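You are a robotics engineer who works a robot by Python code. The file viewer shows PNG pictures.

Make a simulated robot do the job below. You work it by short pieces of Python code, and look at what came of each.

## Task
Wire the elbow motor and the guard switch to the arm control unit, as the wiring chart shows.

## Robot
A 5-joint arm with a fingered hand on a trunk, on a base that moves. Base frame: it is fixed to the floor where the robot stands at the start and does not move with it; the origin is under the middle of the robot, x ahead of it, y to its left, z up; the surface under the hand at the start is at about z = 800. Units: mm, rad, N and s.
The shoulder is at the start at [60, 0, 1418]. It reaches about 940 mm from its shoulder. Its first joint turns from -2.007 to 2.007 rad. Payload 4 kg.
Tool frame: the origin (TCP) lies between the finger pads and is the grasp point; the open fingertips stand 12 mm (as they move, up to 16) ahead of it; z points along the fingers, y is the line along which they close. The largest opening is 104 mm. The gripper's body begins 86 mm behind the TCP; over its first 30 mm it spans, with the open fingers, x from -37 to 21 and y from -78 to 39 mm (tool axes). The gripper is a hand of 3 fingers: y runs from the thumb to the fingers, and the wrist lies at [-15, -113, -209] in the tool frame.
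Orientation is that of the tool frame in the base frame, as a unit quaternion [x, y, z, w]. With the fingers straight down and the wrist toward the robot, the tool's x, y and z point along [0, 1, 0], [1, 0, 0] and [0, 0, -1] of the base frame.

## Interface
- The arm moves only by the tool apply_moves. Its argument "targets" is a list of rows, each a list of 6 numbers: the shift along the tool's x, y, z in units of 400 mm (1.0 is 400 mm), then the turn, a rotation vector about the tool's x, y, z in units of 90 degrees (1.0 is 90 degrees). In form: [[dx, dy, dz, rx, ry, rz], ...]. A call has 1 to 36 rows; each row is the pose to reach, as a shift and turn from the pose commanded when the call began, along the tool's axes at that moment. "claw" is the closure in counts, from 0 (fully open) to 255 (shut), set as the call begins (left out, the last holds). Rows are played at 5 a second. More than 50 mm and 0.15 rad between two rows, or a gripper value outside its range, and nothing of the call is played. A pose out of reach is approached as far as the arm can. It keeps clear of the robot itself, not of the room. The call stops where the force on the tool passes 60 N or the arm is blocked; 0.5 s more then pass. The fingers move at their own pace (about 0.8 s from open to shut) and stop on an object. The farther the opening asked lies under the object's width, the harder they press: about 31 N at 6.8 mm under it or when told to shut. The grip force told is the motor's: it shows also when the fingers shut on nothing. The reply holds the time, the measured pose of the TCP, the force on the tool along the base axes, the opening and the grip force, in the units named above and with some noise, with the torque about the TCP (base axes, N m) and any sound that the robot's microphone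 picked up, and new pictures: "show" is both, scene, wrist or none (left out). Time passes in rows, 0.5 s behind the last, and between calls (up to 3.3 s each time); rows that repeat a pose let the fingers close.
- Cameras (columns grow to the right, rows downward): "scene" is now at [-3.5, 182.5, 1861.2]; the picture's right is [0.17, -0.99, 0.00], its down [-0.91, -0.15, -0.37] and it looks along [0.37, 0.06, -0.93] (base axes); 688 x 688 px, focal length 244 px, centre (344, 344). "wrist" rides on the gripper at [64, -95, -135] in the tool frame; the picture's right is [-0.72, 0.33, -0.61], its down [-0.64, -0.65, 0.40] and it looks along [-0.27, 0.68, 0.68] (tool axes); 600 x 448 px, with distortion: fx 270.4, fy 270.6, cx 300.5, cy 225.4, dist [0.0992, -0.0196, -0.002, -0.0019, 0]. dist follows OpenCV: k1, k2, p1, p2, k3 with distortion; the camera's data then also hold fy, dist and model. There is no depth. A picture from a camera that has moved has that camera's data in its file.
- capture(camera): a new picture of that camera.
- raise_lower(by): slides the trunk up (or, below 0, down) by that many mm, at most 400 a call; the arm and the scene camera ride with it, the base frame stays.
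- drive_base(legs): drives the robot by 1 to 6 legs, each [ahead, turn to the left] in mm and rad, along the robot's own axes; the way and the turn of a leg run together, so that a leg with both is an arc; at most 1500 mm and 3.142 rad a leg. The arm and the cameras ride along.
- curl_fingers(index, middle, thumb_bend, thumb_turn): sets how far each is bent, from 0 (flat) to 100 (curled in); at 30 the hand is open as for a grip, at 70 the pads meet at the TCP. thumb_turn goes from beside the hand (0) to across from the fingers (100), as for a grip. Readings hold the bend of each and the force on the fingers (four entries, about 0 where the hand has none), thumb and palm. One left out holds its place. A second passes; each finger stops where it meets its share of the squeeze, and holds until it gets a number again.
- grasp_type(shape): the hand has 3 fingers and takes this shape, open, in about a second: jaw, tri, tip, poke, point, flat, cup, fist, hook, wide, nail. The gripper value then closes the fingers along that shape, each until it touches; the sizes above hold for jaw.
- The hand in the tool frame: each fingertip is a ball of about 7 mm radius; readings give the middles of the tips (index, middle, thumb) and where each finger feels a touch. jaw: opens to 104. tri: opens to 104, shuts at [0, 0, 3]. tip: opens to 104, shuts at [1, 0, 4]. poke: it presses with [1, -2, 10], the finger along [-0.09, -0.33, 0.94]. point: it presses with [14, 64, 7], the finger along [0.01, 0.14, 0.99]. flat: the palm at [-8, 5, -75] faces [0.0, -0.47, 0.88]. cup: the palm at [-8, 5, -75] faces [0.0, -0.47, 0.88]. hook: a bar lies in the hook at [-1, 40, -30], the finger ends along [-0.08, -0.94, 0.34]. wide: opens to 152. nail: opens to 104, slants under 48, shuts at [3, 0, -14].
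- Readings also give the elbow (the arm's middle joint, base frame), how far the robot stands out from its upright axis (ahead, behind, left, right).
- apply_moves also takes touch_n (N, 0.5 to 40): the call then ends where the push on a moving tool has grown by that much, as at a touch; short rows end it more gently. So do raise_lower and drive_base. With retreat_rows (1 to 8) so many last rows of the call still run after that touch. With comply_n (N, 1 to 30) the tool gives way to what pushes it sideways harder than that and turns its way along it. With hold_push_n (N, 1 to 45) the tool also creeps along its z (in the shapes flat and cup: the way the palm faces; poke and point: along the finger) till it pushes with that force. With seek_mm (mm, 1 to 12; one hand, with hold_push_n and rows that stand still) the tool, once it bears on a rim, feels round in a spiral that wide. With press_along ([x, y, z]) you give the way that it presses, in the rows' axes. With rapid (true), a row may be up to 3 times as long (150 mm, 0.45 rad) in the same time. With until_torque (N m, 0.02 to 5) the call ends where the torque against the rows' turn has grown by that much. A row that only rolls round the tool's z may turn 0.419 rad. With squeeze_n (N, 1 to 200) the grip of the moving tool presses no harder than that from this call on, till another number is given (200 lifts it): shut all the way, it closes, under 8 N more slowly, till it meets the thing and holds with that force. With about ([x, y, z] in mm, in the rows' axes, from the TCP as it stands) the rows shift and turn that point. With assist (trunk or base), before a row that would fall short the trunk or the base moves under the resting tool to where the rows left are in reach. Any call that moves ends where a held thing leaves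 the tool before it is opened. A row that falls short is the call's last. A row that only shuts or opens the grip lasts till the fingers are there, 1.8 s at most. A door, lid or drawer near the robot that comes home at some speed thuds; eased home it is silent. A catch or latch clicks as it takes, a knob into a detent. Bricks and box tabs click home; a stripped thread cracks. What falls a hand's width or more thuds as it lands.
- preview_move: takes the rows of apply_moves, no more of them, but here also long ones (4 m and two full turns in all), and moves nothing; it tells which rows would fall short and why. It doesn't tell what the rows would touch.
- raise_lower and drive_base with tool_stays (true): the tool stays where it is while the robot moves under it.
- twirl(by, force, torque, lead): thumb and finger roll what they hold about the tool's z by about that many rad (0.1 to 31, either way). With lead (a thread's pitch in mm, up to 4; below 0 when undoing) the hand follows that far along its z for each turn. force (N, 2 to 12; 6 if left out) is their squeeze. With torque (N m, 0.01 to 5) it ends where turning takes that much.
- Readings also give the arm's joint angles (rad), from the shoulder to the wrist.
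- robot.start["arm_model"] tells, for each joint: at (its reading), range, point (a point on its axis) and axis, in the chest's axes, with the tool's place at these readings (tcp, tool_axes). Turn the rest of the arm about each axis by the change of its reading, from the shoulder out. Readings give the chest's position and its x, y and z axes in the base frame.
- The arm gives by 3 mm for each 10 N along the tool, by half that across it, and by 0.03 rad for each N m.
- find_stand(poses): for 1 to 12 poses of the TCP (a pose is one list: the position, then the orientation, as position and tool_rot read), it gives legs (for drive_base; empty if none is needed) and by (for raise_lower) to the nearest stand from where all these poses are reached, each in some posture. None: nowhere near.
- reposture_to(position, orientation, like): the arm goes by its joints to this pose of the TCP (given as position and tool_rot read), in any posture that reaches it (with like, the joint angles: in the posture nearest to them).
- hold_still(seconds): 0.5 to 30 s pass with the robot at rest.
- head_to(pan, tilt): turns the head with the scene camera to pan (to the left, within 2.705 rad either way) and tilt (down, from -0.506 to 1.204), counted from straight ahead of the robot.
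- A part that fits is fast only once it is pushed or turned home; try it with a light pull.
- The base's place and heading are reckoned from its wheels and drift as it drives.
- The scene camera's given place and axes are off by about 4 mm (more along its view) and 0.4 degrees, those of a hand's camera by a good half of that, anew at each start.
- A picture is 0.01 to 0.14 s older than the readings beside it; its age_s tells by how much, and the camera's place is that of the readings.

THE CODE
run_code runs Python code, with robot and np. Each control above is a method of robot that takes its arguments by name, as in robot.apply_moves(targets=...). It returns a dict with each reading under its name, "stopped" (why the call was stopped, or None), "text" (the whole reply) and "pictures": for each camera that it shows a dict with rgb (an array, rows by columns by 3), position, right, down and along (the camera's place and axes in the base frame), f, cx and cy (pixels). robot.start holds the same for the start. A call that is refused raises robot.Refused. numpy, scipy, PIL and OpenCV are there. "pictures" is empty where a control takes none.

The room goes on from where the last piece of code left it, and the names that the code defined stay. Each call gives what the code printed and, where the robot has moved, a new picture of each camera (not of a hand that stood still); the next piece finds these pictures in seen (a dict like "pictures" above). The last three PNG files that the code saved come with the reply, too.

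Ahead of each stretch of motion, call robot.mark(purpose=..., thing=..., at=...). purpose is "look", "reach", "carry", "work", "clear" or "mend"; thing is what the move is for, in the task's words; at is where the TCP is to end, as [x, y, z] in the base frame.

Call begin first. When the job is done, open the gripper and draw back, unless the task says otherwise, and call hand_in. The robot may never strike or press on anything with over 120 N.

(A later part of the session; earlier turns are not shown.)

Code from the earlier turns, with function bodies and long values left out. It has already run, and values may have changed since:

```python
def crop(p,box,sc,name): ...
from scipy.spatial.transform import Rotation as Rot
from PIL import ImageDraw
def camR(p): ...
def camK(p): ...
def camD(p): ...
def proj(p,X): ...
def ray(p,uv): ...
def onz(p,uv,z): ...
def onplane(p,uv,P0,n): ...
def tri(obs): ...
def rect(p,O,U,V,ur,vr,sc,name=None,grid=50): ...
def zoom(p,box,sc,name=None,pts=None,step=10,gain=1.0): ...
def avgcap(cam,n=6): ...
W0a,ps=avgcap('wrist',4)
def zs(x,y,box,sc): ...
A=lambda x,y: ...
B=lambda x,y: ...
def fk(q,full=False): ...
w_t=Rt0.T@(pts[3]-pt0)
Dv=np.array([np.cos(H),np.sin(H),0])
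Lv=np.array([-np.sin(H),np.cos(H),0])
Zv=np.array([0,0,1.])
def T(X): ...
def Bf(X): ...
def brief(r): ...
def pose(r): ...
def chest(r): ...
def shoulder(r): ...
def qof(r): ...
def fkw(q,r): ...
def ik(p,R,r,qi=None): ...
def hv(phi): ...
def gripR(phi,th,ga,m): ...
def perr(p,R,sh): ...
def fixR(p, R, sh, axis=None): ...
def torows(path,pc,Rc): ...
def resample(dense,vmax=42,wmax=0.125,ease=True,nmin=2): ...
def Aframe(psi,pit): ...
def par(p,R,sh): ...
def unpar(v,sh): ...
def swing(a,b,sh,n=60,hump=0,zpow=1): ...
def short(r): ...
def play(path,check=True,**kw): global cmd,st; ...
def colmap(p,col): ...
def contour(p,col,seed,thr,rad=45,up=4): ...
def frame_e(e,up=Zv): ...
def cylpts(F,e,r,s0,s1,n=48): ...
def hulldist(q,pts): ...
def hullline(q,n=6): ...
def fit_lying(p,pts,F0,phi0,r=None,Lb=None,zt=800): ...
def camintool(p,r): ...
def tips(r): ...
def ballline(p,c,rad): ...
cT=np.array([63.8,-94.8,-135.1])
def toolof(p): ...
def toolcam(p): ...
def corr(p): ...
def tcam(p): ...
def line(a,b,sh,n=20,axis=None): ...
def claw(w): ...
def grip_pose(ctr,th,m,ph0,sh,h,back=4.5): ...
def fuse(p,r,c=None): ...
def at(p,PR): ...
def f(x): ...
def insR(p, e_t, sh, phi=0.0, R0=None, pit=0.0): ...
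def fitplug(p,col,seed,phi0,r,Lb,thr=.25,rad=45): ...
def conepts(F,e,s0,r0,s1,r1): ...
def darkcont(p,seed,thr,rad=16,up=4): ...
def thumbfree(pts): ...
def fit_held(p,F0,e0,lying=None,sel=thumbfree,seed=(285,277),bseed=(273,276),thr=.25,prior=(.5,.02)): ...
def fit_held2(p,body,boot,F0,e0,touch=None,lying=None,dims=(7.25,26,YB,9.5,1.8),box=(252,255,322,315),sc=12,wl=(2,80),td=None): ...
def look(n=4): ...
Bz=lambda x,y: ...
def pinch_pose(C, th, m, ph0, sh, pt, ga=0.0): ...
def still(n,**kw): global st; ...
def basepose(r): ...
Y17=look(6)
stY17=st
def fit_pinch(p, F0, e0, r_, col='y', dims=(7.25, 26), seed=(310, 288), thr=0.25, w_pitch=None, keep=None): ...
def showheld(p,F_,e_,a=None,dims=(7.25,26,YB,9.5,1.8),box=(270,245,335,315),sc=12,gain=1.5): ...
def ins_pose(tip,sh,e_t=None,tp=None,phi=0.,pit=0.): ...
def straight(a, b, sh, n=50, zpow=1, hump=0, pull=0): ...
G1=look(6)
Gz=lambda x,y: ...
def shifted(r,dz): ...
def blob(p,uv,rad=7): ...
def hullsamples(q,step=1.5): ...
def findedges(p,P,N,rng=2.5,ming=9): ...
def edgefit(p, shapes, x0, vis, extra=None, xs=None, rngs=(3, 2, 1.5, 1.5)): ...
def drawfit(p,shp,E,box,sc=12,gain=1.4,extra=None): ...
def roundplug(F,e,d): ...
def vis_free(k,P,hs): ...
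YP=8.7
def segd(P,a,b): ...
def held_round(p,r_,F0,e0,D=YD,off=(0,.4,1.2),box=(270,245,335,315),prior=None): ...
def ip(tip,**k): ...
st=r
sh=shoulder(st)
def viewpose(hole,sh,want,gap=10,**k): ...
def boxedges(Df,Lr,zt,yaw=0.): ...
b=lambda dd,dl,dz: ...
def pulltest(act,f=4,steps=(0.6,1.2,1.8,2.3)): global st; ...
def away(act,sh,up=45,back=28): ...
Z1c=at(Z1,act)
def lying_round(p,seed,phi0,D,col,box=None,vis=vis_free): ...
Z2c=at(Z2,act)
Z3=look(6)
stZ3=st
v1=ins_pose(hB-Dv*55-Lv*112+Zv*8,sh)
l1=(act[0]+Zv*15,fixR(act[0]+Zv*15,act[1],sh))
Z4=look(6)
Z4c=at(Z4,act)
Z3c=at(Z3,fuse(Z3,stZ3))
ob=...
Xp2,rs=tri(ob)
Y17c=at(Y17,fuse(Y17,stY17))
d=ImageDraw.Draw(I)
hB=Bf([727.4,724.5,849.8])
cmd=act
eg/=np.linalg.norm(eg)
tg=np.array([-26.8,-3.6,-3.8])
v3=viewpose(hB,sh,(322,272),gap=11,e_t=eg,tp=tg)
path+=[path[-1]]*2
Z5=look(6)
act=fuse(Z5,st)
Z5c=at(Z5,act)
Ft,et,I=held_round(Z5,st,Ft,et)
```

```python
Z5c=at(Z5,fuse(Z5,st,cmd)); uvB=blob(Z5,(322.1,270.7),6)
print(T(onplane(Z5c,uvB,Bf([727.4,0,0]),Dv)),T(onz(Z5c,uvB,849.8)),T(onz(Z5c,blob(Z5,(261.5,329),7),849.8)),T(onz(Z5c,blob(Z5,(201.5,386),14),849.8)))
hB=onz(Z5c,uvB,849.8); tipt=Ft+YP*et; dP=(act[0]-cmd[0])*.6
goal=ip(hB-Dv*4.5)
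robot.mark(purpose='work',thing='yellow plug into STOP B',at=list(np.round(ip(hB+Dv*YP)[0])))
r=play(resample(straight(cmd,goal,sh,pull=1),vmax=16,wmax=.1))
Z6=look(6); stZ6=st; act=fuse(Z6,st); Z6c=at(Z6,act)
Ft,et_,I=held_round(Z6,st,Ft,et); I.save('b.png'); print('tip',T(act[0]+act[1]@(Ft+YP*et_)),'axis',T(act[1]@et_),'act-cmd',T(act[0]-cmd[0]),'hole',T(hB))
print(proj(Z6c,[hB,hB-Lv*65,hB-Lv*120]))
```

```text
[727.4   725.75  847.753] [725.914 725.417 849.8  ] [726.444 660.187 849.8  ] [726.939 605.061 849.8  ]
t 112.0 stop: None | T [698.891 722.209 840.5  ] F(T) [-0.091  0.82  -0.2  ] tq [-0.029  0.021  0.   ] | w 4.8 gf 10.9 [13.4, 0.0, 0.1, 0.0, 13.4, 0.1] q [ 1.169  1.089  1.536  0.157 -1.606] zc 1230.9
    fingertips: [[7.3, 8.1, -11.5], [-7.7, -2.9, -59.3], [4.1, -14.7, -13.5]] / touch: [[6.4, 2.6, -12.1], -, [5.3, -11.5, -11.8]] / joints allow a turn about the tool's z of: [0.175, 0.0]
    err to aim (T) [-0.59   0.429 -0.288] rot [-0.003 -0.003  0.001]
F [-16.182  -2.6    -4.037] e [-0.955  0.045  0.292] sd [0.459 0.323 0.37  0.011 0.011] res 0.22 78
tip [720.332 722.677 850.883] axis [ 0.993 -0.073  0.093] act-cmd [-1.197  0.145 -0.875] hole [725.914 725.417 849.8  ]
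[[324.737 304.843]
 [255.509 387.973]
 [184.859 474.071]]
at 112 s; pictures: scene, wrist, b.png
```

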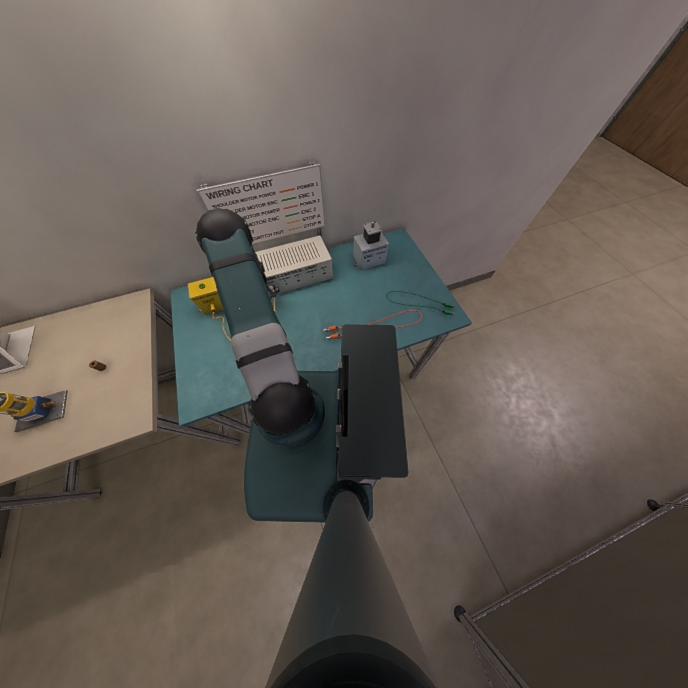

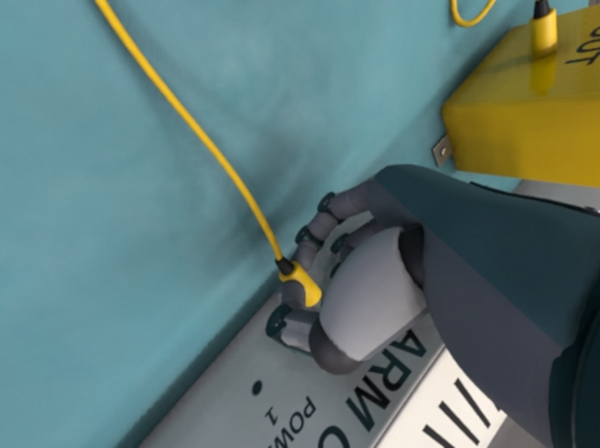

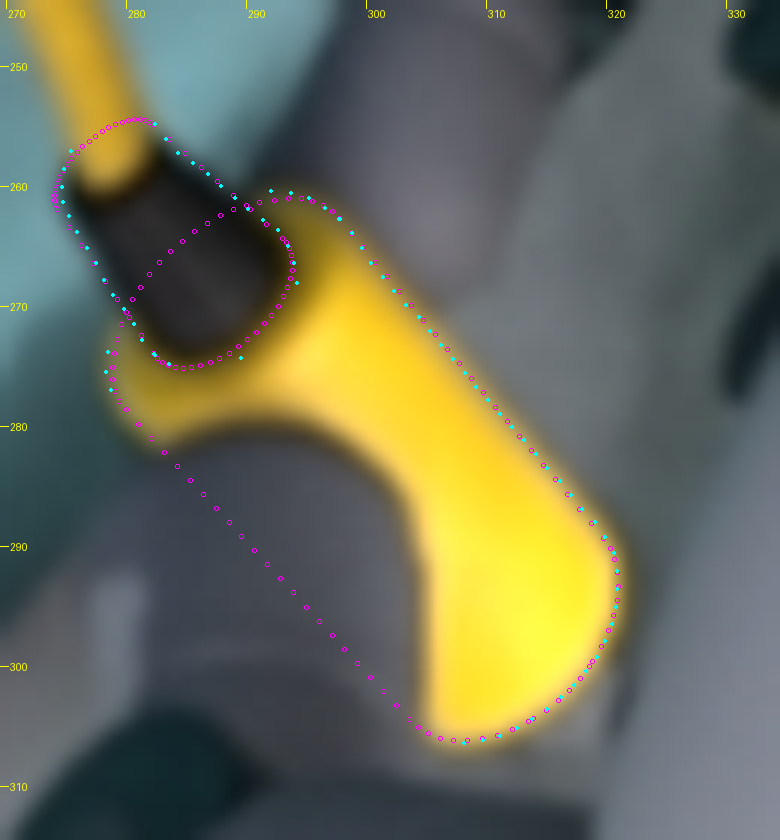

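```python
p1ref=onz(Z5c,blob(Z5,(261.5,329),7),849.8); rel=hB-p1ref; rel=rel-Dv*(rel@Dv)
def reg(pc,guess):
    q=blob(pc,guess,10); X=onz(pc,q,849.8); print('ref hole',q,T(X)); return X+rel
hB=reg(Z6c,(257.5,387.5)); print(T(hB))
et=et_; tipt=Ft+YP*et; dP=(act[0]-cmd[0])
goal=ip(hB-Dv*2.5)
r=play(resample(straight(cmd,goal,sh),vmax=5,wmax=.06),check=False)
Z7=look(6); stZ7=st; act=fuse(Z7,st); Z7c=at(Z7,act)
hB=reg(Z7c,proj(Z7c,hB-rel)[0])
Ft,et_,I=held_round(Z7,st,Ft,et); I.save('b.png'); print('tip',T(act[0]+act[1]@(Ft+YP*et_)),'axis',T(act[1]@et_),'act-cmd',T(act[0]-cmd[0]),'hole',T(hB),proj(Z7c,hB))
```

```text
ref hole [256.621 387.477] [726.417 660.938 849.8  ]
[726.417 726.168 849.8  ]
t 113.1 stop: None | T [702.348 723.815 841.4  ] F(T) [ 0.525 -0.552 -0.1  ] tq [ 0.007 -0.019 -0.02 ] | w 5.0 gf 11.1 [13.3, 0.0, 0.0, 0.0, 13.3, 0.1] q [ 1.166  1.115  1.443  0.316 -1.684] zc 1231.0
    fingertips: [[6.5, 6.5, -13.7], [-7.7, -2.9, -59.3], [5.3, -15.7, -13.3]] / touch: [[6.1, 3.5, -11.0], -, [4.5, -11.9, -12.6]] / joints allow a turn about the tool's z of: [0.349, 0.0]
    err to aim (T) [ 0.096  0.398 -0.468] rot [-0.    -0.002  0.003]
ref hole [241.769 387.851] [727.417 660.038 849.8  ]
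F [-15.402  -3.55   -4.76 ] e [-0.949  0.049  0.31 ] sd [0.416 0.352 0.39  0.008 0.009] res 0.31 82
tip [723.942 725.669 851.279] axis [ 1.    -0.004 -0.015] act-cmd [-0.139  0.056 -0.209] hole [727.417 725.267 849.8  ] [[319.151 307.635]]
at 113 s; pictures: scene, wrist, b.png
```

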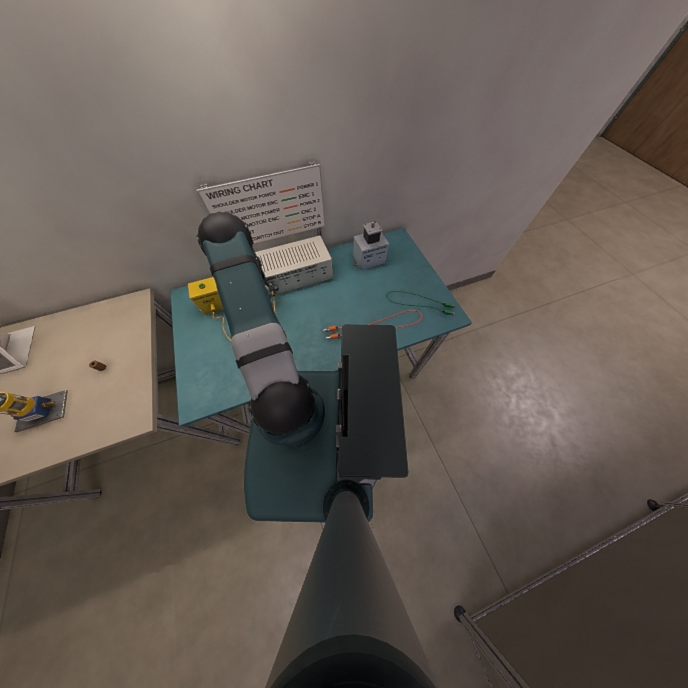

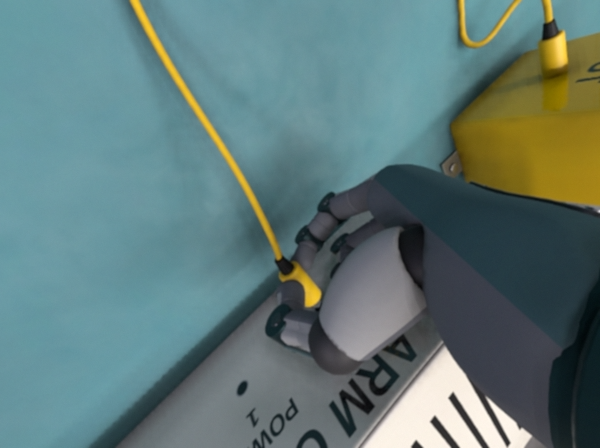

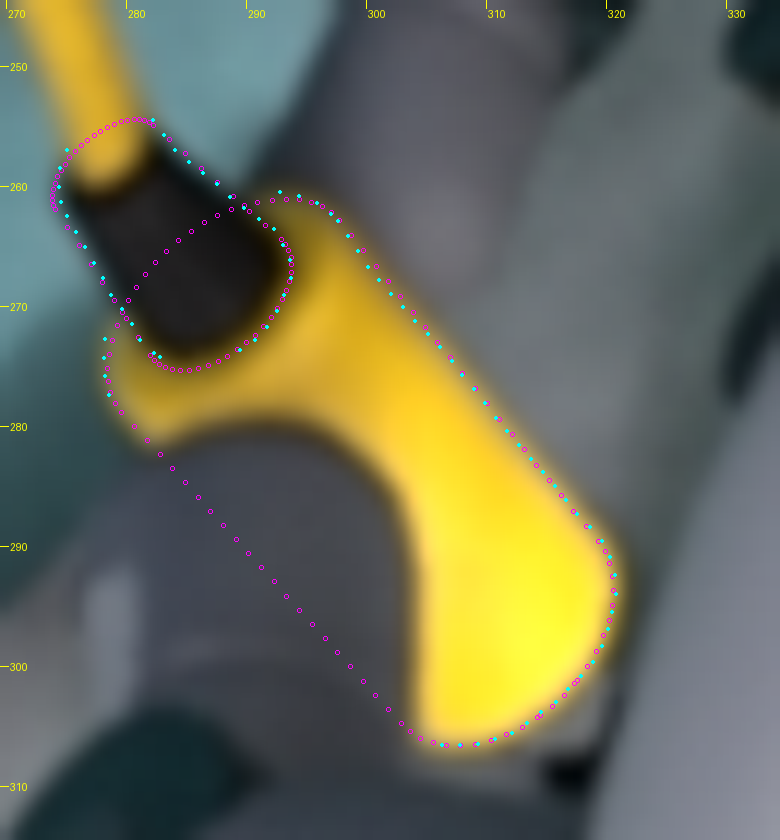

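```python
def adv(steps,dl=0,dz=0):
    P,R=cmd; return [(P+Bf([k,dl,dz]),fixR(P+Bf([k,dl,dz]),R,sh,Dv)) for k in steps]
r=play(adv((1.2,2.5,3.8,5.1,6.4,7.7,9),dz=-.4),touch_n=5,check=False)
Z8=look(4); act=fuse(Z8,st); Z8c=at(Z8,act); hB=reg(Z8c,proj(Z8c,hB-rel)[0])
Ft,et_,I=held_round(Z8,st,Ft,et); I.save('b.png'); print('tip',T(act[0]+act[1]@(Ft+YP*et_)),'axis',T(act[1]@et_),'hole',T(hB))
```

```text
t 115.0 stop: stopped in row 7: the force on the tool changed by as much as was asked; the commanded pose now lies on the row's line, as far along as the tool got | T [709.111 723.13  840.3  ] F(T) [-0.695  2.729 -4.5  ] tq [-0.01   0.114  0.07 ] | w 4.5 gf 22.1 [24.0, 0.1, 0.0, 0.0, 19.7, 0.0] q [ 1.166  1.129  1.415  0.332 -1.686] zc 1230.6
    fingertips: [[4.2, 8.2, -12.8], [-7.7, -2.9, -59.3], [5.3, -14.8, -13.7]] / touch: [[2.1, 2.8, -10.5], -, [5.1, -9.6, -12.6]] / joints allow a turn about the tool's z of: [0.349, 0.0] / stopped in row 7: the force on the tool changed by as much as was asked; the commanded pose now lies on the row's line, as far along as the tool got
    err to aim (T) [-2.141 -0.288 -1.168] rot [-0.003 -0.001  0.007]
ref hole [236.554 387.476] [728.602 659.951 849.8  ]
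F [-16.125  -4.44   -5.26 ] e [-0.957 -0.044  0.288] sd [0.398 0.335 0.368 0.009 0.009] res 0.24 84
tip [730.37  725.362 851.242] axis [ 0.996 -0.062  0.058] hole [728.602 725.181 849.8  ]
at 115 s; pictures: scene, wrist, b.png
```

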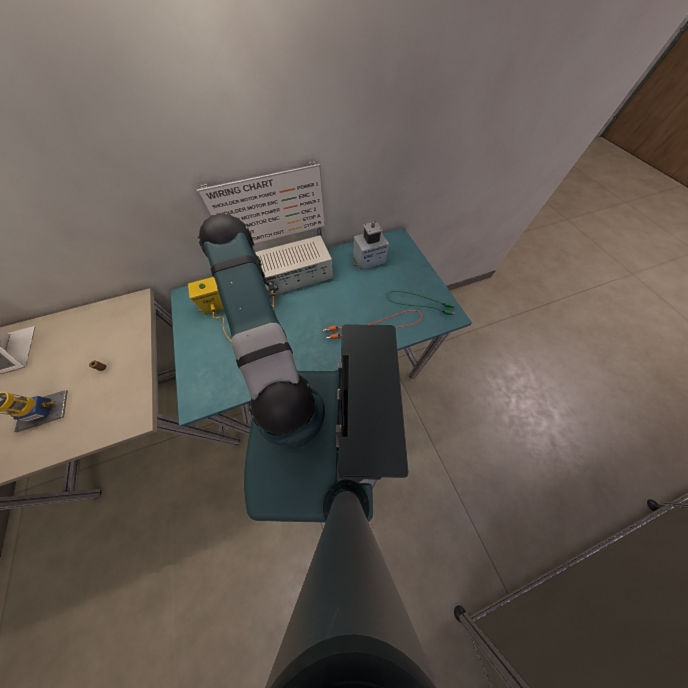

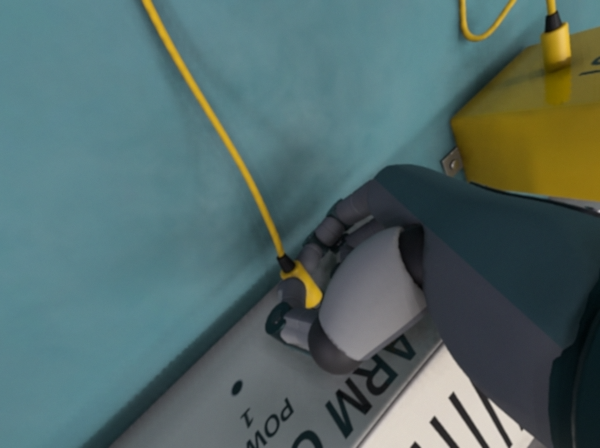

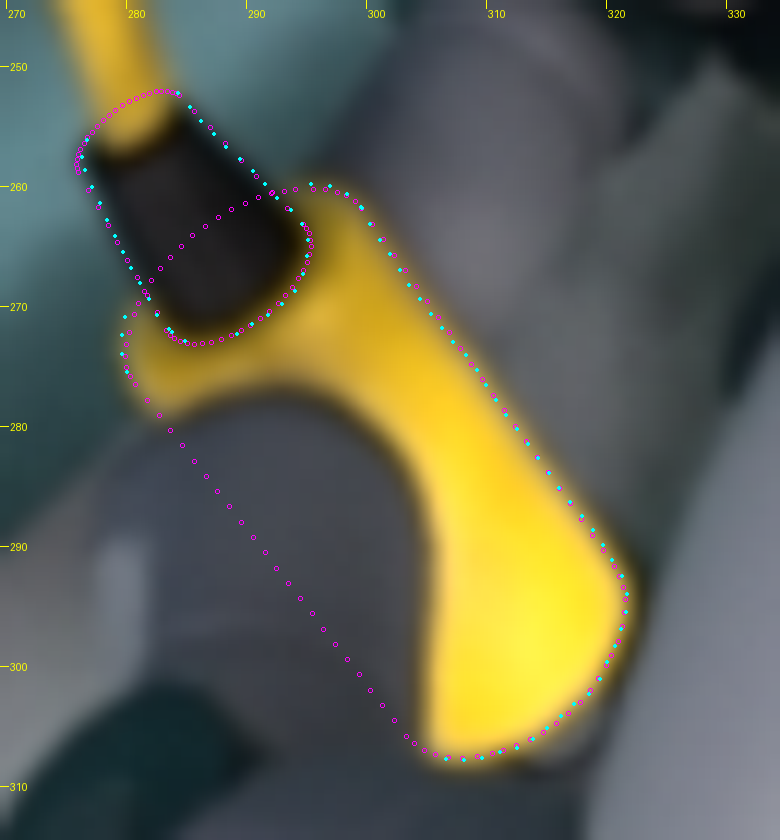

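```python
def straighten(act,tp,e_now,frac=.7,side=(0,0)):
    P,R=act; tipw=P+R@tp; ew=R@e_now; ax=np.cross(ew,Dv); R2=Rot.from_rotvec(ax*frac).as_matrix()@R
    for _ in range(3):
        p=tipw+Bf([0,*side])-R2@tp; R2=fixR(p,R2,sh,Dv)
    return tipw+Bf([0,*side])-R2@tp,R2
et=et_; tipt=Ft+YP*et; cmd=act
g=straighten(act,tipt,et,side=(.3,-.5)); print(T(g[0]-act[0]),Rot.from_matrix(g[1]@act[1].T).magnitude())
mid=((g[0]+act[0])/2,Rot.from_matrix([g[1],act[1]]).mean().as_matrix())
r=play([mid]+[g]*8,check=False,hold_push_n=17,press_along=list(act[1].T@Dv))
Z9=look(4); act=fuse(Z9,st); Z9c=at(Z9,act); hB=reg(Z9c,proj(Z9c,hB-rel)[0])
Ft,et_,I=held_round(Z9,st,Ft,et); I.save('b.png'); print('tip',T(act[0]+act[1]@(Ft+YP*et_)),'axis',T(act[1]@et_),'hole',T(hB))
```

```text
[-0.362 -0.799  0.448] 0.06068681954951815
t 117.2 stop: None | T [714.085 722.952 839.3  ] F(T) [-15.66   -0.063  -2.4  ] tq [-0.032 -0.087  0.09 ] | w 4.5 gf 24.9 [27.2, 0.0, 0.0, 0.0, 25.9, 0.0] q [ 1.166  1.169  1.319  0.442 -1.726] zc 1231.4
    mean force: [-10.75, 5.62, -2.66] / fingertips: [[3.8, 7.0, -13.3], [-7.7, -2.9, -59.3], [6.2, -14.5, -14.6]] / touch: [[1.6, 2.8, -10.3], -, [5.1, -10.1, -11.9]] / joints allow a turn about the tool's z of: [0.349, 0.0] / heard: snap
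    err to aim (T) [ 6.387 -0.19  -1.044] rot [-0.002  0.012 -0.004]
ref hole [225.752 378.53 ] [727.695 659.778 849.8  ]
F [-14.263  -5.147  -6.886] e [-0.962 -0.07   0.265] sd [0.36  0.358 0.377 0.009 0.009] res 0.27 85
tip [735.495 724.897 851.222] axis [ 0.999 -0.029  0.042] hole [727.695 725.008 849.8  ]
at 117 s; pictures: scene, wrist, b.png
```

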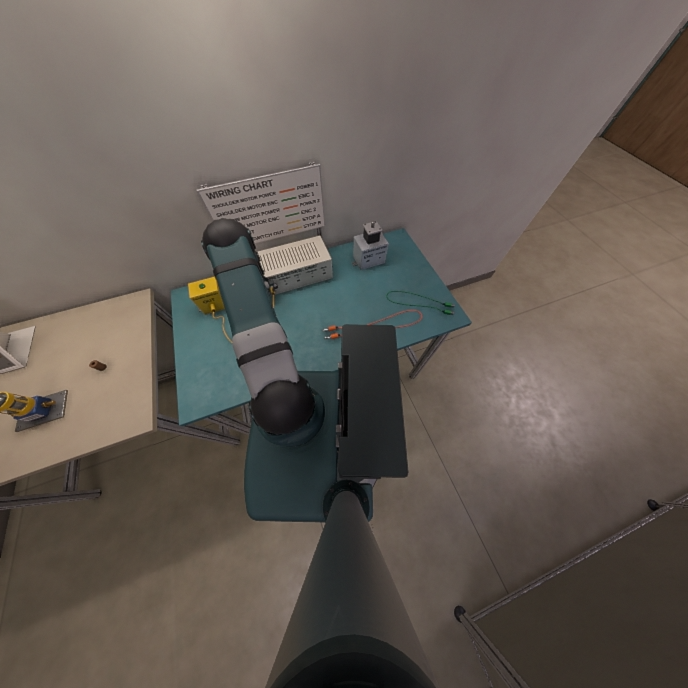

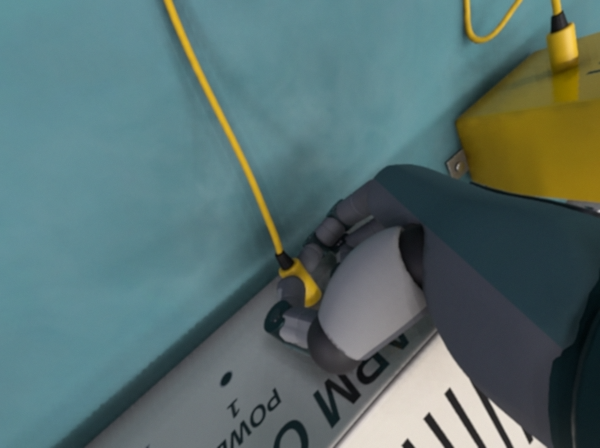

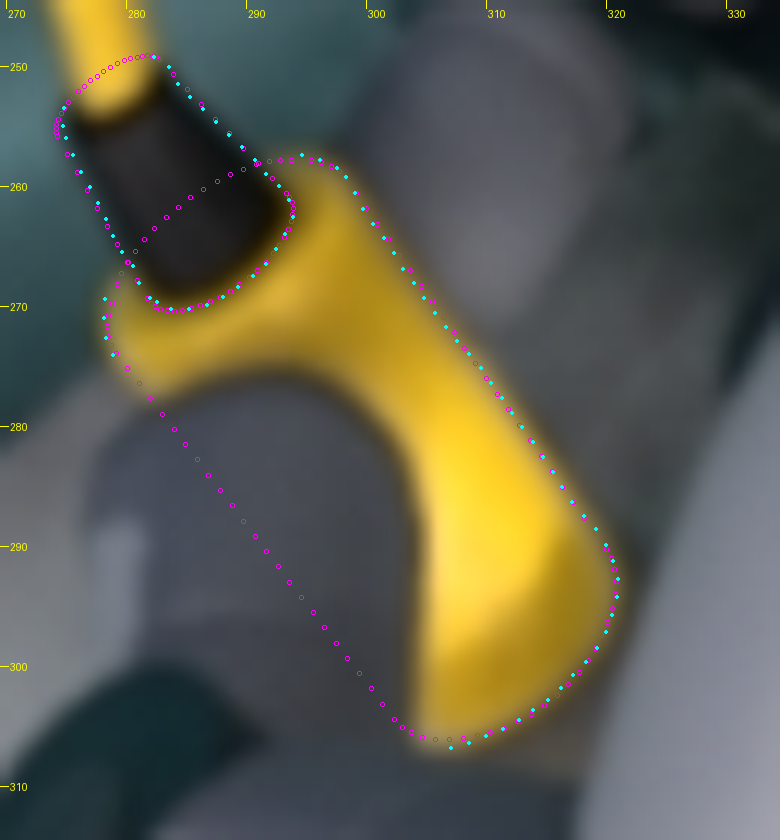

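```python
r=pulltest(act,f=18.5,steps=(2.5,4.3,5.2,5.8,6.4,7,7.6))
Z10=look(4); act=fuse(Z10,st); Z10c=at(Z10,act); hB=reg(Z10c,proj(Z10c,hB-rel)[0])
Ft,et_,I=held_round(Z10,st,Ft,et_); print('tip',T(act[0]+act[1]@(Ft+YP*et_)),'axis',T(act[1]@et_),'hole',T(hB))
S4,_=avgcap('scene',6)
rect(S4,[0,0,807],-Lv,Dv,(-800,100),(250,800),1.4,'a.png',50)
```

```text
t 119.1 stop: None | T [713.052 721.714 840.9  ] F(T) [-2.123 -1.75  -1.2  ] tq [ 0.029 -0.021 -0.02 ] | w 3.8 gf 24.9 [25.1, 0.0, 0.0, 0.1, 26.4, 0.0] q [ 1.168  1.157  1.34   0.426 -1.726] zc 1231.3
    fingertips: [[4.2, 8.8, -12.5], [-7.7, -2.9, -59.3], [4.3, -13.6, -13.8]] / touch: [[2.4, 3.5, -9.7], -, [2.4, -9.9, -10.9]] / joints allow a turn about the tool's z of: [0.349, 0.0]
ref hole [229.057 377.845] [727.708 660.01  849.8  ]
F [-16.801  -3.545  -5.481] e [-0.966 -0.021  0.257] sd [0.353 0.368 0.391 0.009 0.01 ] res 0.23 79
tip [736.539 725.418 850.413] axis [1.    0.014 0.023] hole [727.708 725.24  849.8  ]
at 119 s; pictures: scene, wrist, a.png
```

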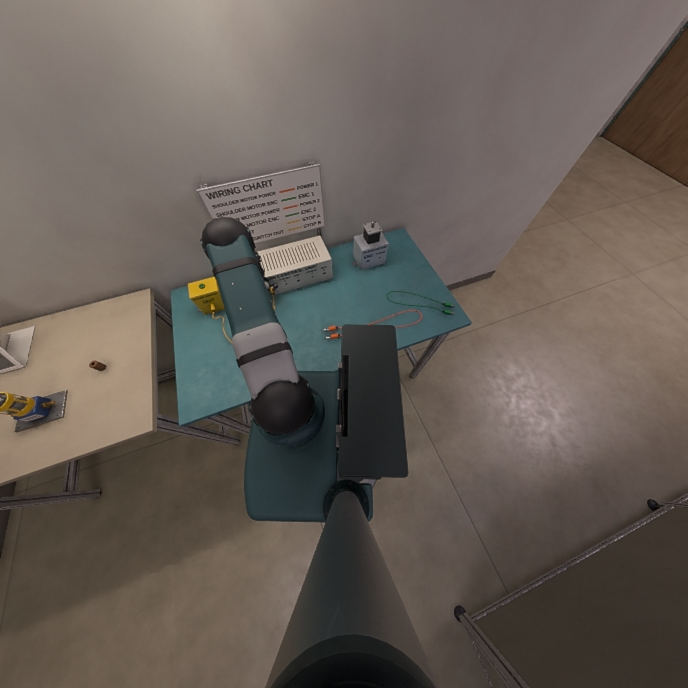

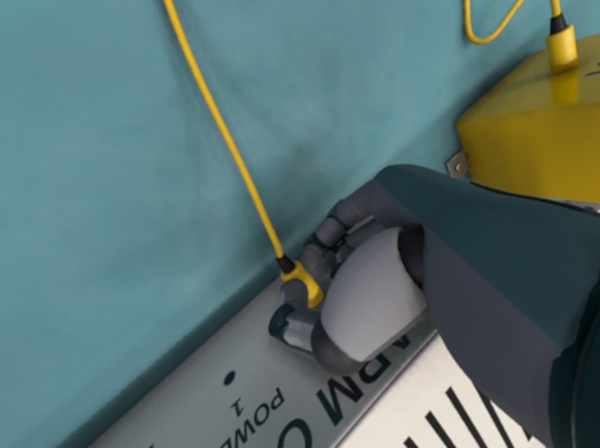

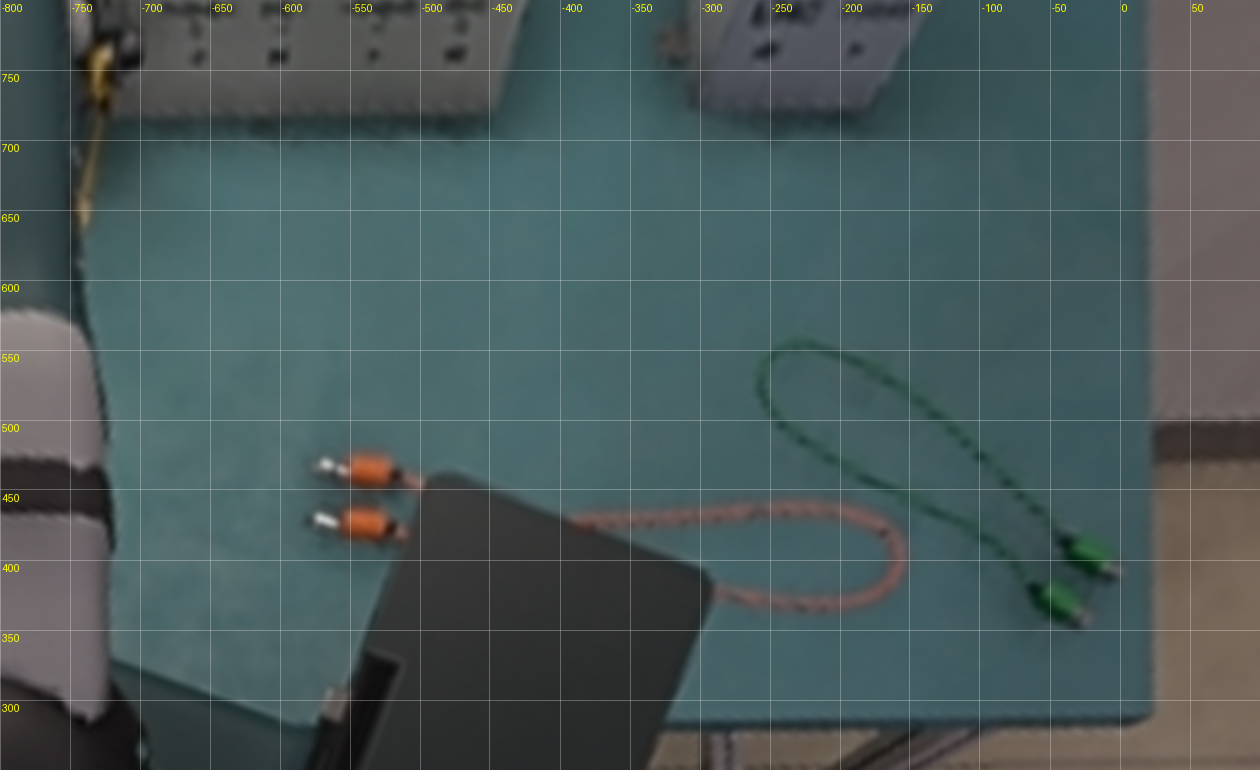

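```python
r=pulltest(act,f=5.5,steps=(.7,1.4,2.0,2.6,3.2))
Z10=look(4); act=fuse(Z10,st); Z10c=at(Z10,act); hB=reg(Z10c,proj(Z10c,hB-rel)[0])
Ft,et_,I=held_round(Z10,st,Ft,et_); print('tip',T(act[0]+act[1]@(Ft+YP*et_)),'axis',T(act[1]@et_),'hole',T(hB))
```

```text
t 120.5 stop: None | T [711.52  722.105 840.   ] F(T) [ 1.724 -3.2    0.1  ] tq [ 0.034  0.023 -0.12 ] | w 3.8 gf 25.2 [24.1, 0.0, 0.0, 0.0, 27.2, 0.0] q [ 1.166  1.152  1.351  0.417 -1.724] zc 1231.3
    fingertips: [[3.9, 7.0, -12.6], [-7.7, -2.9, -59.3], [4.1, -14.7, -13.8]] / touch: [[1.6, 2.9, -9.9], -, [1.6, -9.5, -10.3]] / joints allow a turn about the tool's z of: [0.349, 0.0]
ref hole [229.922 378.931] [727.969 660.44  849.8  ]
F [-17.214  -4.159  -5.749] e [-0.965 -0.015  0.263] sd [0.372 0.359 0.392 0.009 0.009] res 0.28 80
tip [735.982 725.823 851.288] axis [1.    0.014 0.019] hole [727.969 725.67  849.8  ]
at 120 s; pictures: scene, wrist
```

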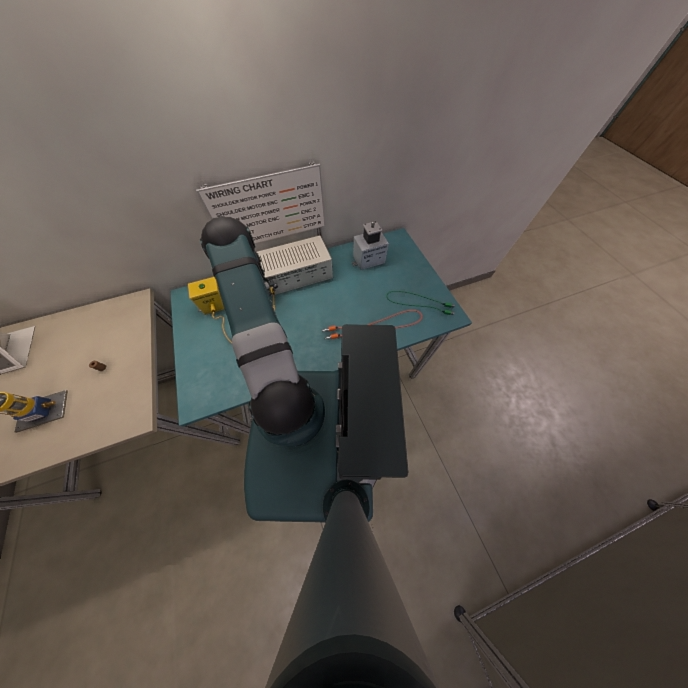

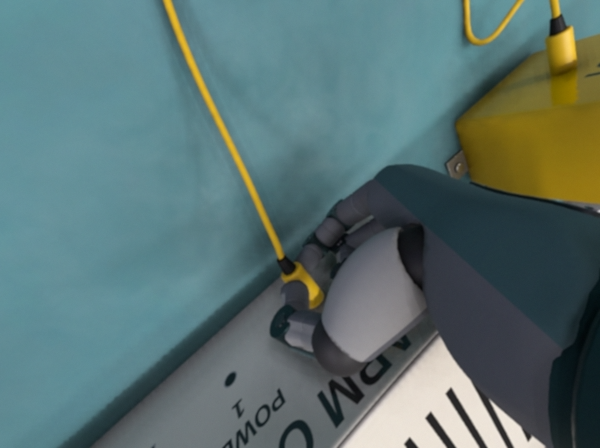

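```python
def simlegs(r,legs,n=12):
    c,Rc=chest(r); h=np.arctan2(Rc[1,0],Rc[0,0]); c=c.copy(); tr=[]
    for d_,a_ in legs:
        for k in range(n):
            c=c+d_/n*np.array([np.cos(h+a_/n/2),np.sin(h+a_/n/2),0])*(np.sinc(a_/n/2/np.pi)); h+=a_/n
            q=dict(r); q['chest position']=list(c); q['chest axes']=Rot.from_rotvec([0,0,h]).as_matrix().T.tolist(); tr.append(q)
    return tr
legs=[[-150,.45],[-150,-.35]]; tr=simlegs(st,legs); rn=tr[-1]; shn=shoulder(rn); print(basepose(rn),T(shn))
tho=np.radians(15); Co=Bf([470,536,810.5])
pg,Rg,phh=pinch_pose(Co+Zv*70,tho,-1,np.radians(86),shn,np.array([0,0,3.])); print(T(pg),np.degrees(phh))
qg,e1,e2=ik(pg,Rg,rn,np.array([1.,1,2,-.5,.4])); print(qg,e1,e2)
print(T(np.array([fkw(qg,q)[0] for q in tr[::4]])))
tgt=fkw(qg,st); print(T(tgt[0]))
cmd=act; aw=away(act,sh)
path=resample([aw[-1]]+straight(aw[-1],tgt,sh,hump=25)[1:],vmax=40,wmax=.135); print(len(path))
robot.mark(purpose='clear',thing='yellow plug in STOP B',at=list(np.round(tgt[0])))
r=play([act]+aw+path,claw=claw(32))
robot.mark(purpose='reach',thing='orange lead, first plug',at=list(np.round(Co)))
r=robot.grasp_type(shape='jaw'); st=r
r=robot.drive_base(legs=legs); st=r; short(r); print(basepose(r)); sh=shoulder(st)
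O1=look(6); stO1=st; act=fuse(O1,st); O1c=at(O1,act)
```

```text
(array([  46.489,  386.257, 1231.3  ]), np.float64(74.57549862018475)) [  62.447  444.095 1231.3  ]
[469.862 535.236 883.398] 79.7921488539243
[ 1.149  0.812  2.393 -0.753  0.419] 0.004545749518586358 7.802340368842147e-05
[[509.463 792.525 883.398]
 [473.664 807.371 883.398]
 [436.048 816.701 883.398]
 [416.145 797.245 883.398]
 [445.395 704.108 883.398]
 [463.605 608.199 883.398]]
[517.925 788.143 883.309]
18
t 126.2 stop: None | T [515.758 787.467 881.8  ] F(T) [0.109 1.428 0.7  ] tq [ 0.041  0.005 -0.02 ] | w 32.9 gf 0.1 [0.0, 0.1, 0.1, 0.0, 0.1, 0.0] q [ 1.148  0.813  2.398 -0.761  0.415] zc 1231.3
    fingertips: [[1.9, 24.2, -14.1], [-8.3, -4.5, -46.9], [1.8, -23.8, -15.0]] / joints allow a turn about the tool's z of: [0.0, 0.0]
    err to aim (T) [-2.167 -0.676 -1.509] rot [-0.005 -0.003 -0.   ]
t 130.3 stop: None | T [468.246 527.928 884.5  ] F(T) [-0.048 -0.445  0.4  ] tq [ 0.022 -0.002 -0.02 ] | w 99.8 gf 0.0 [0.0, 0.0, 0.0, 0.1, 0.0, 0.0] q [ 1.148  0.812  2.396 -0.759  0.414] zc 1231.3
    fingertips: [[5.9, 58.4, 2.9], [-11.2, 58.2, 4.0], [-0.3, -60.0, 1.3]]
(array([  45.364,  382.076, 1231.3  ]), np.float64(74.16494980200721))
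at 130 s; pictures: scene, wrist
```

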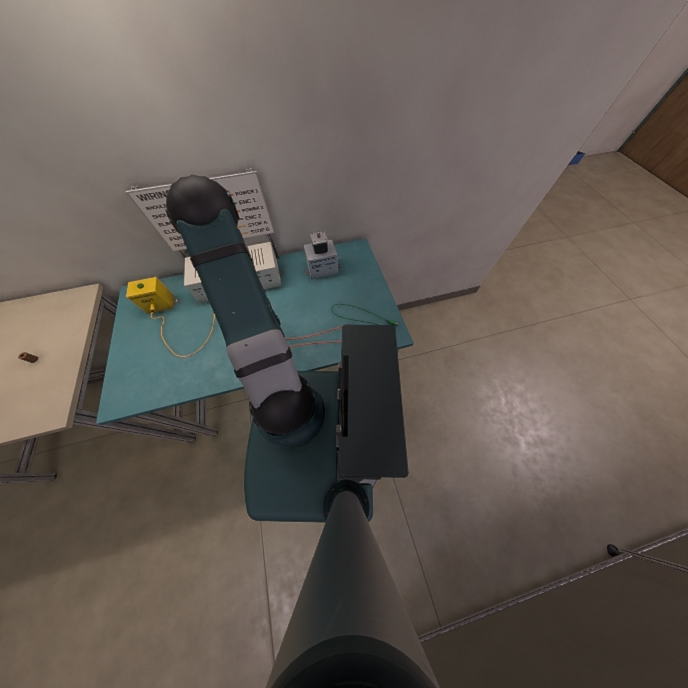

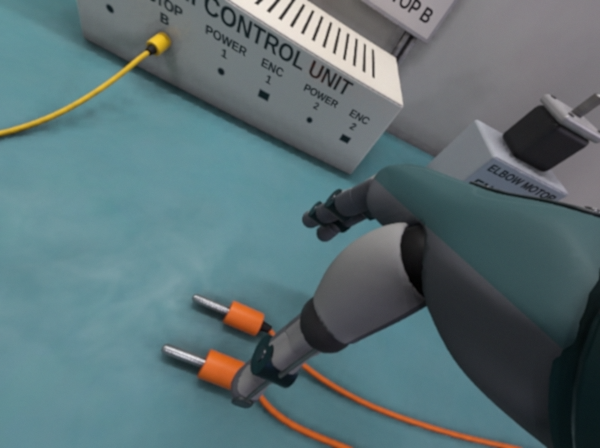

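```python
def vis_o(k,P,hs):
    m=segd(P,(243,385),(330,320))>24
    if k==0: return m&(hulldist(hs[2],P)>1.5)
    if k==1: return m&(hulldist(hs[0],P)>1.5)
    return m&(hulldist(hs[0],P)>1.5)
def oplug(F,e,d): return roundplug(F,e,d[:5])+[np.r_[cylpts(F,e,d[6],0,d[5]-1),cylpts(F,e,d[6]-1,0,d[5])]]
c0=onz(O1c,(243,318),810); print(T(c0),T(onz(O1c,(194,298),810)),T(onz(O1c,(228,313),810)))
shp=lambda x:oplug(np.array([x[0],x[1],800+x[3]]),hv(x[2]),x[3:])
F_=onz(O1c,(229,313),810)
x,sd,E,res=edgefit(O1c,shp,np.r_[F_[:2],np.radians(86),10.3,30,9.9,4.5,3.2,29,4],vis_o,xs=[1,1,.05,1,1,1,1,1,1,1],rngs=(4,3,2,1.5),extra=lambda x:(x[5:8]-[9.9,4.4,3.1])/.5); print(T([x[0],x[1],0]),np.degrees(x[2]),x[3:],sd,res)
drawfit(O1c,shp(x),E,(155,280,285,400),8).save('a.png')
for nm,uv_ in [('pow1',(221,71.5)),('pow2',(310,120)),('enc2',(345,138.5))]: print(nm,T(onz(O1c,blob(O1c,uv_,9),849.8)))
```

```text
[464.537 539.72  810.   ] [467.467 581.035 810.   ] [464.572 552.402 810.   ]
[466.586 552.776   0.   ] 85.0394695753421 [ 8.903 27.766  9.55   4.209  2.876 29.284  1.682] [0.084 0.145 0.003 0.062 0.205 0.258 0.309 0.222 0.395 0.068] 0.17067411477874067
pow1 [726.385 662.571 849.8  ]
pow2 [727.706 542.252 849.8  ]
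enc2 [728.475 487.15  849.8  ]
at 130 s; pictures: a.png
```

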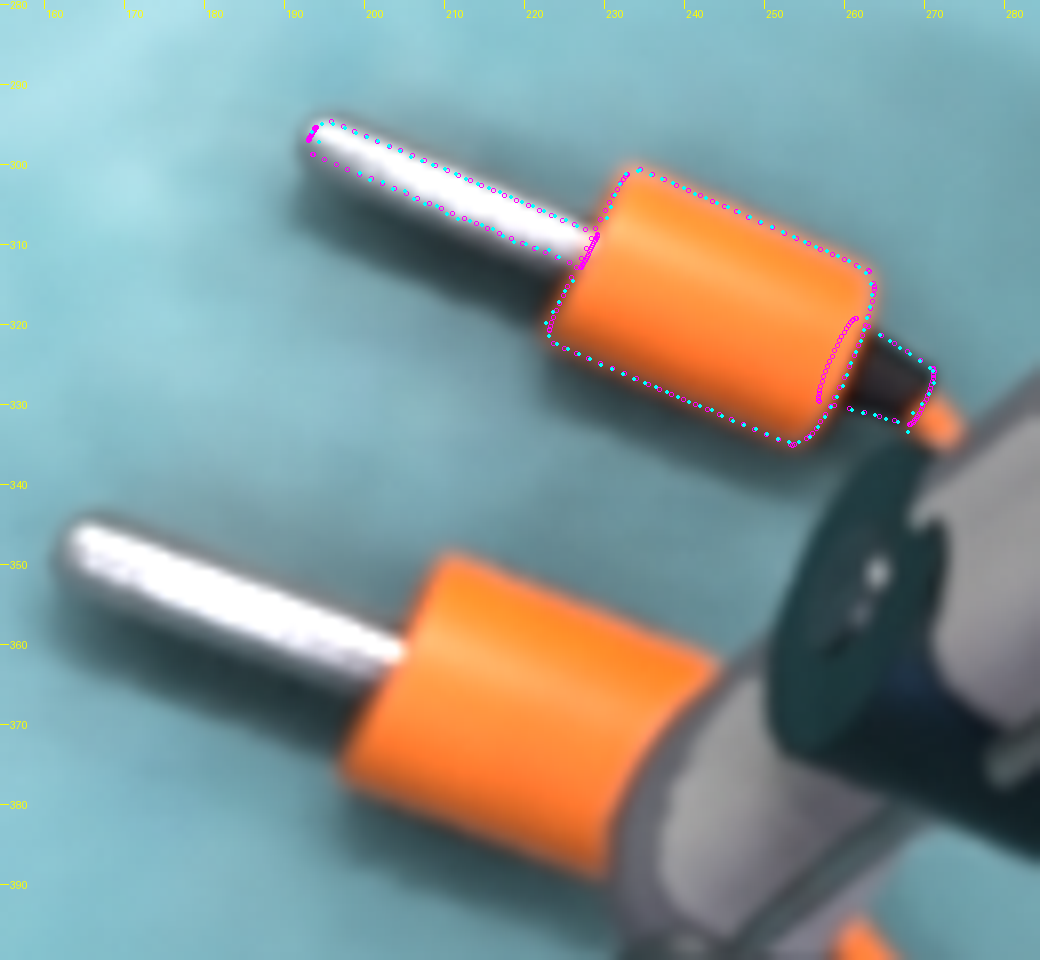

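```python
OD=(8.9,28,9.7,4.25,2.9); OP=30.
Fo=np.array([x[0],x[1],808.9]); pho=x[2]; eo=hv(pho)
print('shaft',T(tri([(W0a,(339.5,167.5)),(O1c,(598,97))])[0]),'flange corner',T(tri([(W0a,(322,167)),(O1c,(545,97))])[0]),'body foot',T(onz(O1c,(503,134),919.5)),T(onz(O1c,(548,169),919.5)))
tho=np.radians(18); eg=np.array([np.cos(tho),0,np.sin(tho)]); ptn=np.array([2.2,-.8,-14.3]); tg=np.array([3,-4,-13.5])+eg*(19+OP)
for h in ([728,210,849.8],[727.5,542,849.8]):
    PR=ins_pose(Bf(h)+Dv*OP,sh,e_t=eg,tp=tg); print(ik(*PR,st,np.array([1.5,1.2,1.2,.3,1.5])),'cam',T(PR[0]+PR[1]@cT),'wrist',T(PR[0]+PR[1]@w_t))
    PR=ins_pose(Bf(h)-Dv*10,sh,e_t=eg,tp=tg); print(proj(at(G1,PR),[Bf(h),Bf(h)-Dv*10]))
```

```text
shaft [ 784.513  240.058 1006.357] flange corner [803.99  274.608 979.499] body foot [828.751 254.157 919.5  ] [785.002 186.796 919.5  ]
(array([1.685, 1.307, 1.043, 0.521, 1.36 ]), np.float64(0.007298884442348686), np.float64(0.0004636826986419318)) cam [ 729.248  214.672 1011.961] wrist [ 631.34   205.748 1060.843]
[[209.628 228.889]
 [225.212 237.216]]
(array([1.173, 1.202, 1.294, 0.395, 1.889]), np.float64(0.008316216948577418), np.float64(0.0005284479418602304)) cam [ 728.748  524.662 1011.099] wrist [ 630.84   509.198 1058.322]
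[[209.628 228.889]
 [225.212 237.216]]
at 130 s; pictures: none, as the robot has not moved
```

```python
r=robot.grasp_type(shape='nail'); st=r
pg,Rg,phh=pinch_pose(Fo-eo*18.5+Zv*5,tho,-1,pho,sh,np.array([2.2,-1.5,-14.3])); print(T(pg),np.degrees(phh))
cmd=act
path=resample(straight(cmd,(pg+Zv*28,Rg),sh),vmax=14,wmax=.08,ease=False)+[(pg+Zv*h,Rg) for h in (16,6,0)]
r=play(path,claw=claw(29))
O2=look(4); act=fuse(O2,st,cmd); O2c=at(O2,act)
def vis_th(pc,r_):
    tb=proj(tcam(pc),r_['fingertips'][2])[0]
    def vis(k,P,hs):
        m=(segd(P,tb,tb+[0,30])>17)&(P[:,0]<322+(310-P[:,1])*.3)
        if k==0: return m&(hulldist(hs[1],P)>1.8)&((hulldist(hs[2],P)>1.5) if len(hs)>2 else True)
        return m&(hulldist(hs[0],P)>1.5)
    return vis
def lying_o(p,F_,ph_,vis,box):
    shp=lambda x:roundplug(np.array([x[0],x[1],808.9]),hv(x[2]),OD)+[cylpts(np.array([x[0],x[1],808.9]),hv(x[2]),3.15,0,OP)]
    v2=lambda k,P,hs:vis(k,P,hs)&(k<2)
    x,sd,E,res=edgefit(p,shp,np.r_[F_[:2],ph_],v2,xs=[1,1,.05],rngs=(4,3,2,1.5)); F_=np.array([x[0],x[1],808.9]); print('F',T(F_),np.degrees(x[2]),'res %.2f'%res,len(E))
    return F_,hv(x[2]),x[2],drawfit(p,shp(x),E,box,8)
Fo,eo,pho,I=lying_o(O2c,Fo,pho,vis_th(O2,st),(210,210,350,340)); I.save('a.png')
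print('tips',(act[0]+np.array(st['fingertips'])@act[1].T-Fo)@frame_e(eo))
```

```text
[466.972 536.274 799.62 ] 76.96076892838278
t 133.5 stop: None | T [465.759 538.633 806.5  ] F(T) [ 1.734 -3.516 22.5  ] tq [0.146 0.897 0.15 ] | w 28.8 gf 0.1 [0.0, 0.0, 0.0, 0.1, 22.1, 0.0] q [ 1.129  1.084  2.255 -0.892  0.494] zc 1231.2
    fingertips: [[2.5, 20.3, -14.2], [-9.3, -4.2, -48.1], [2.7, -20.6, -17.2]] / touch: [-, -, [-1.2, -37.2, -11.9]] / joints allow a turn about the tool's z of: [0.0, 0.0]
    err to aim (T) [-1.213  2.359  6.88 ] rot [-0.004  0.013  0.006]
F [463.771 552.506 808.9  ] 85.43500673492744 res 0.24 65
tips [[-18.933 -23.574  10.131]
 [-36.795   3.516  39.041]
 [-13.722  16.968  13.458]]
at 134 s; pictures: scene, wrist, a.png
```

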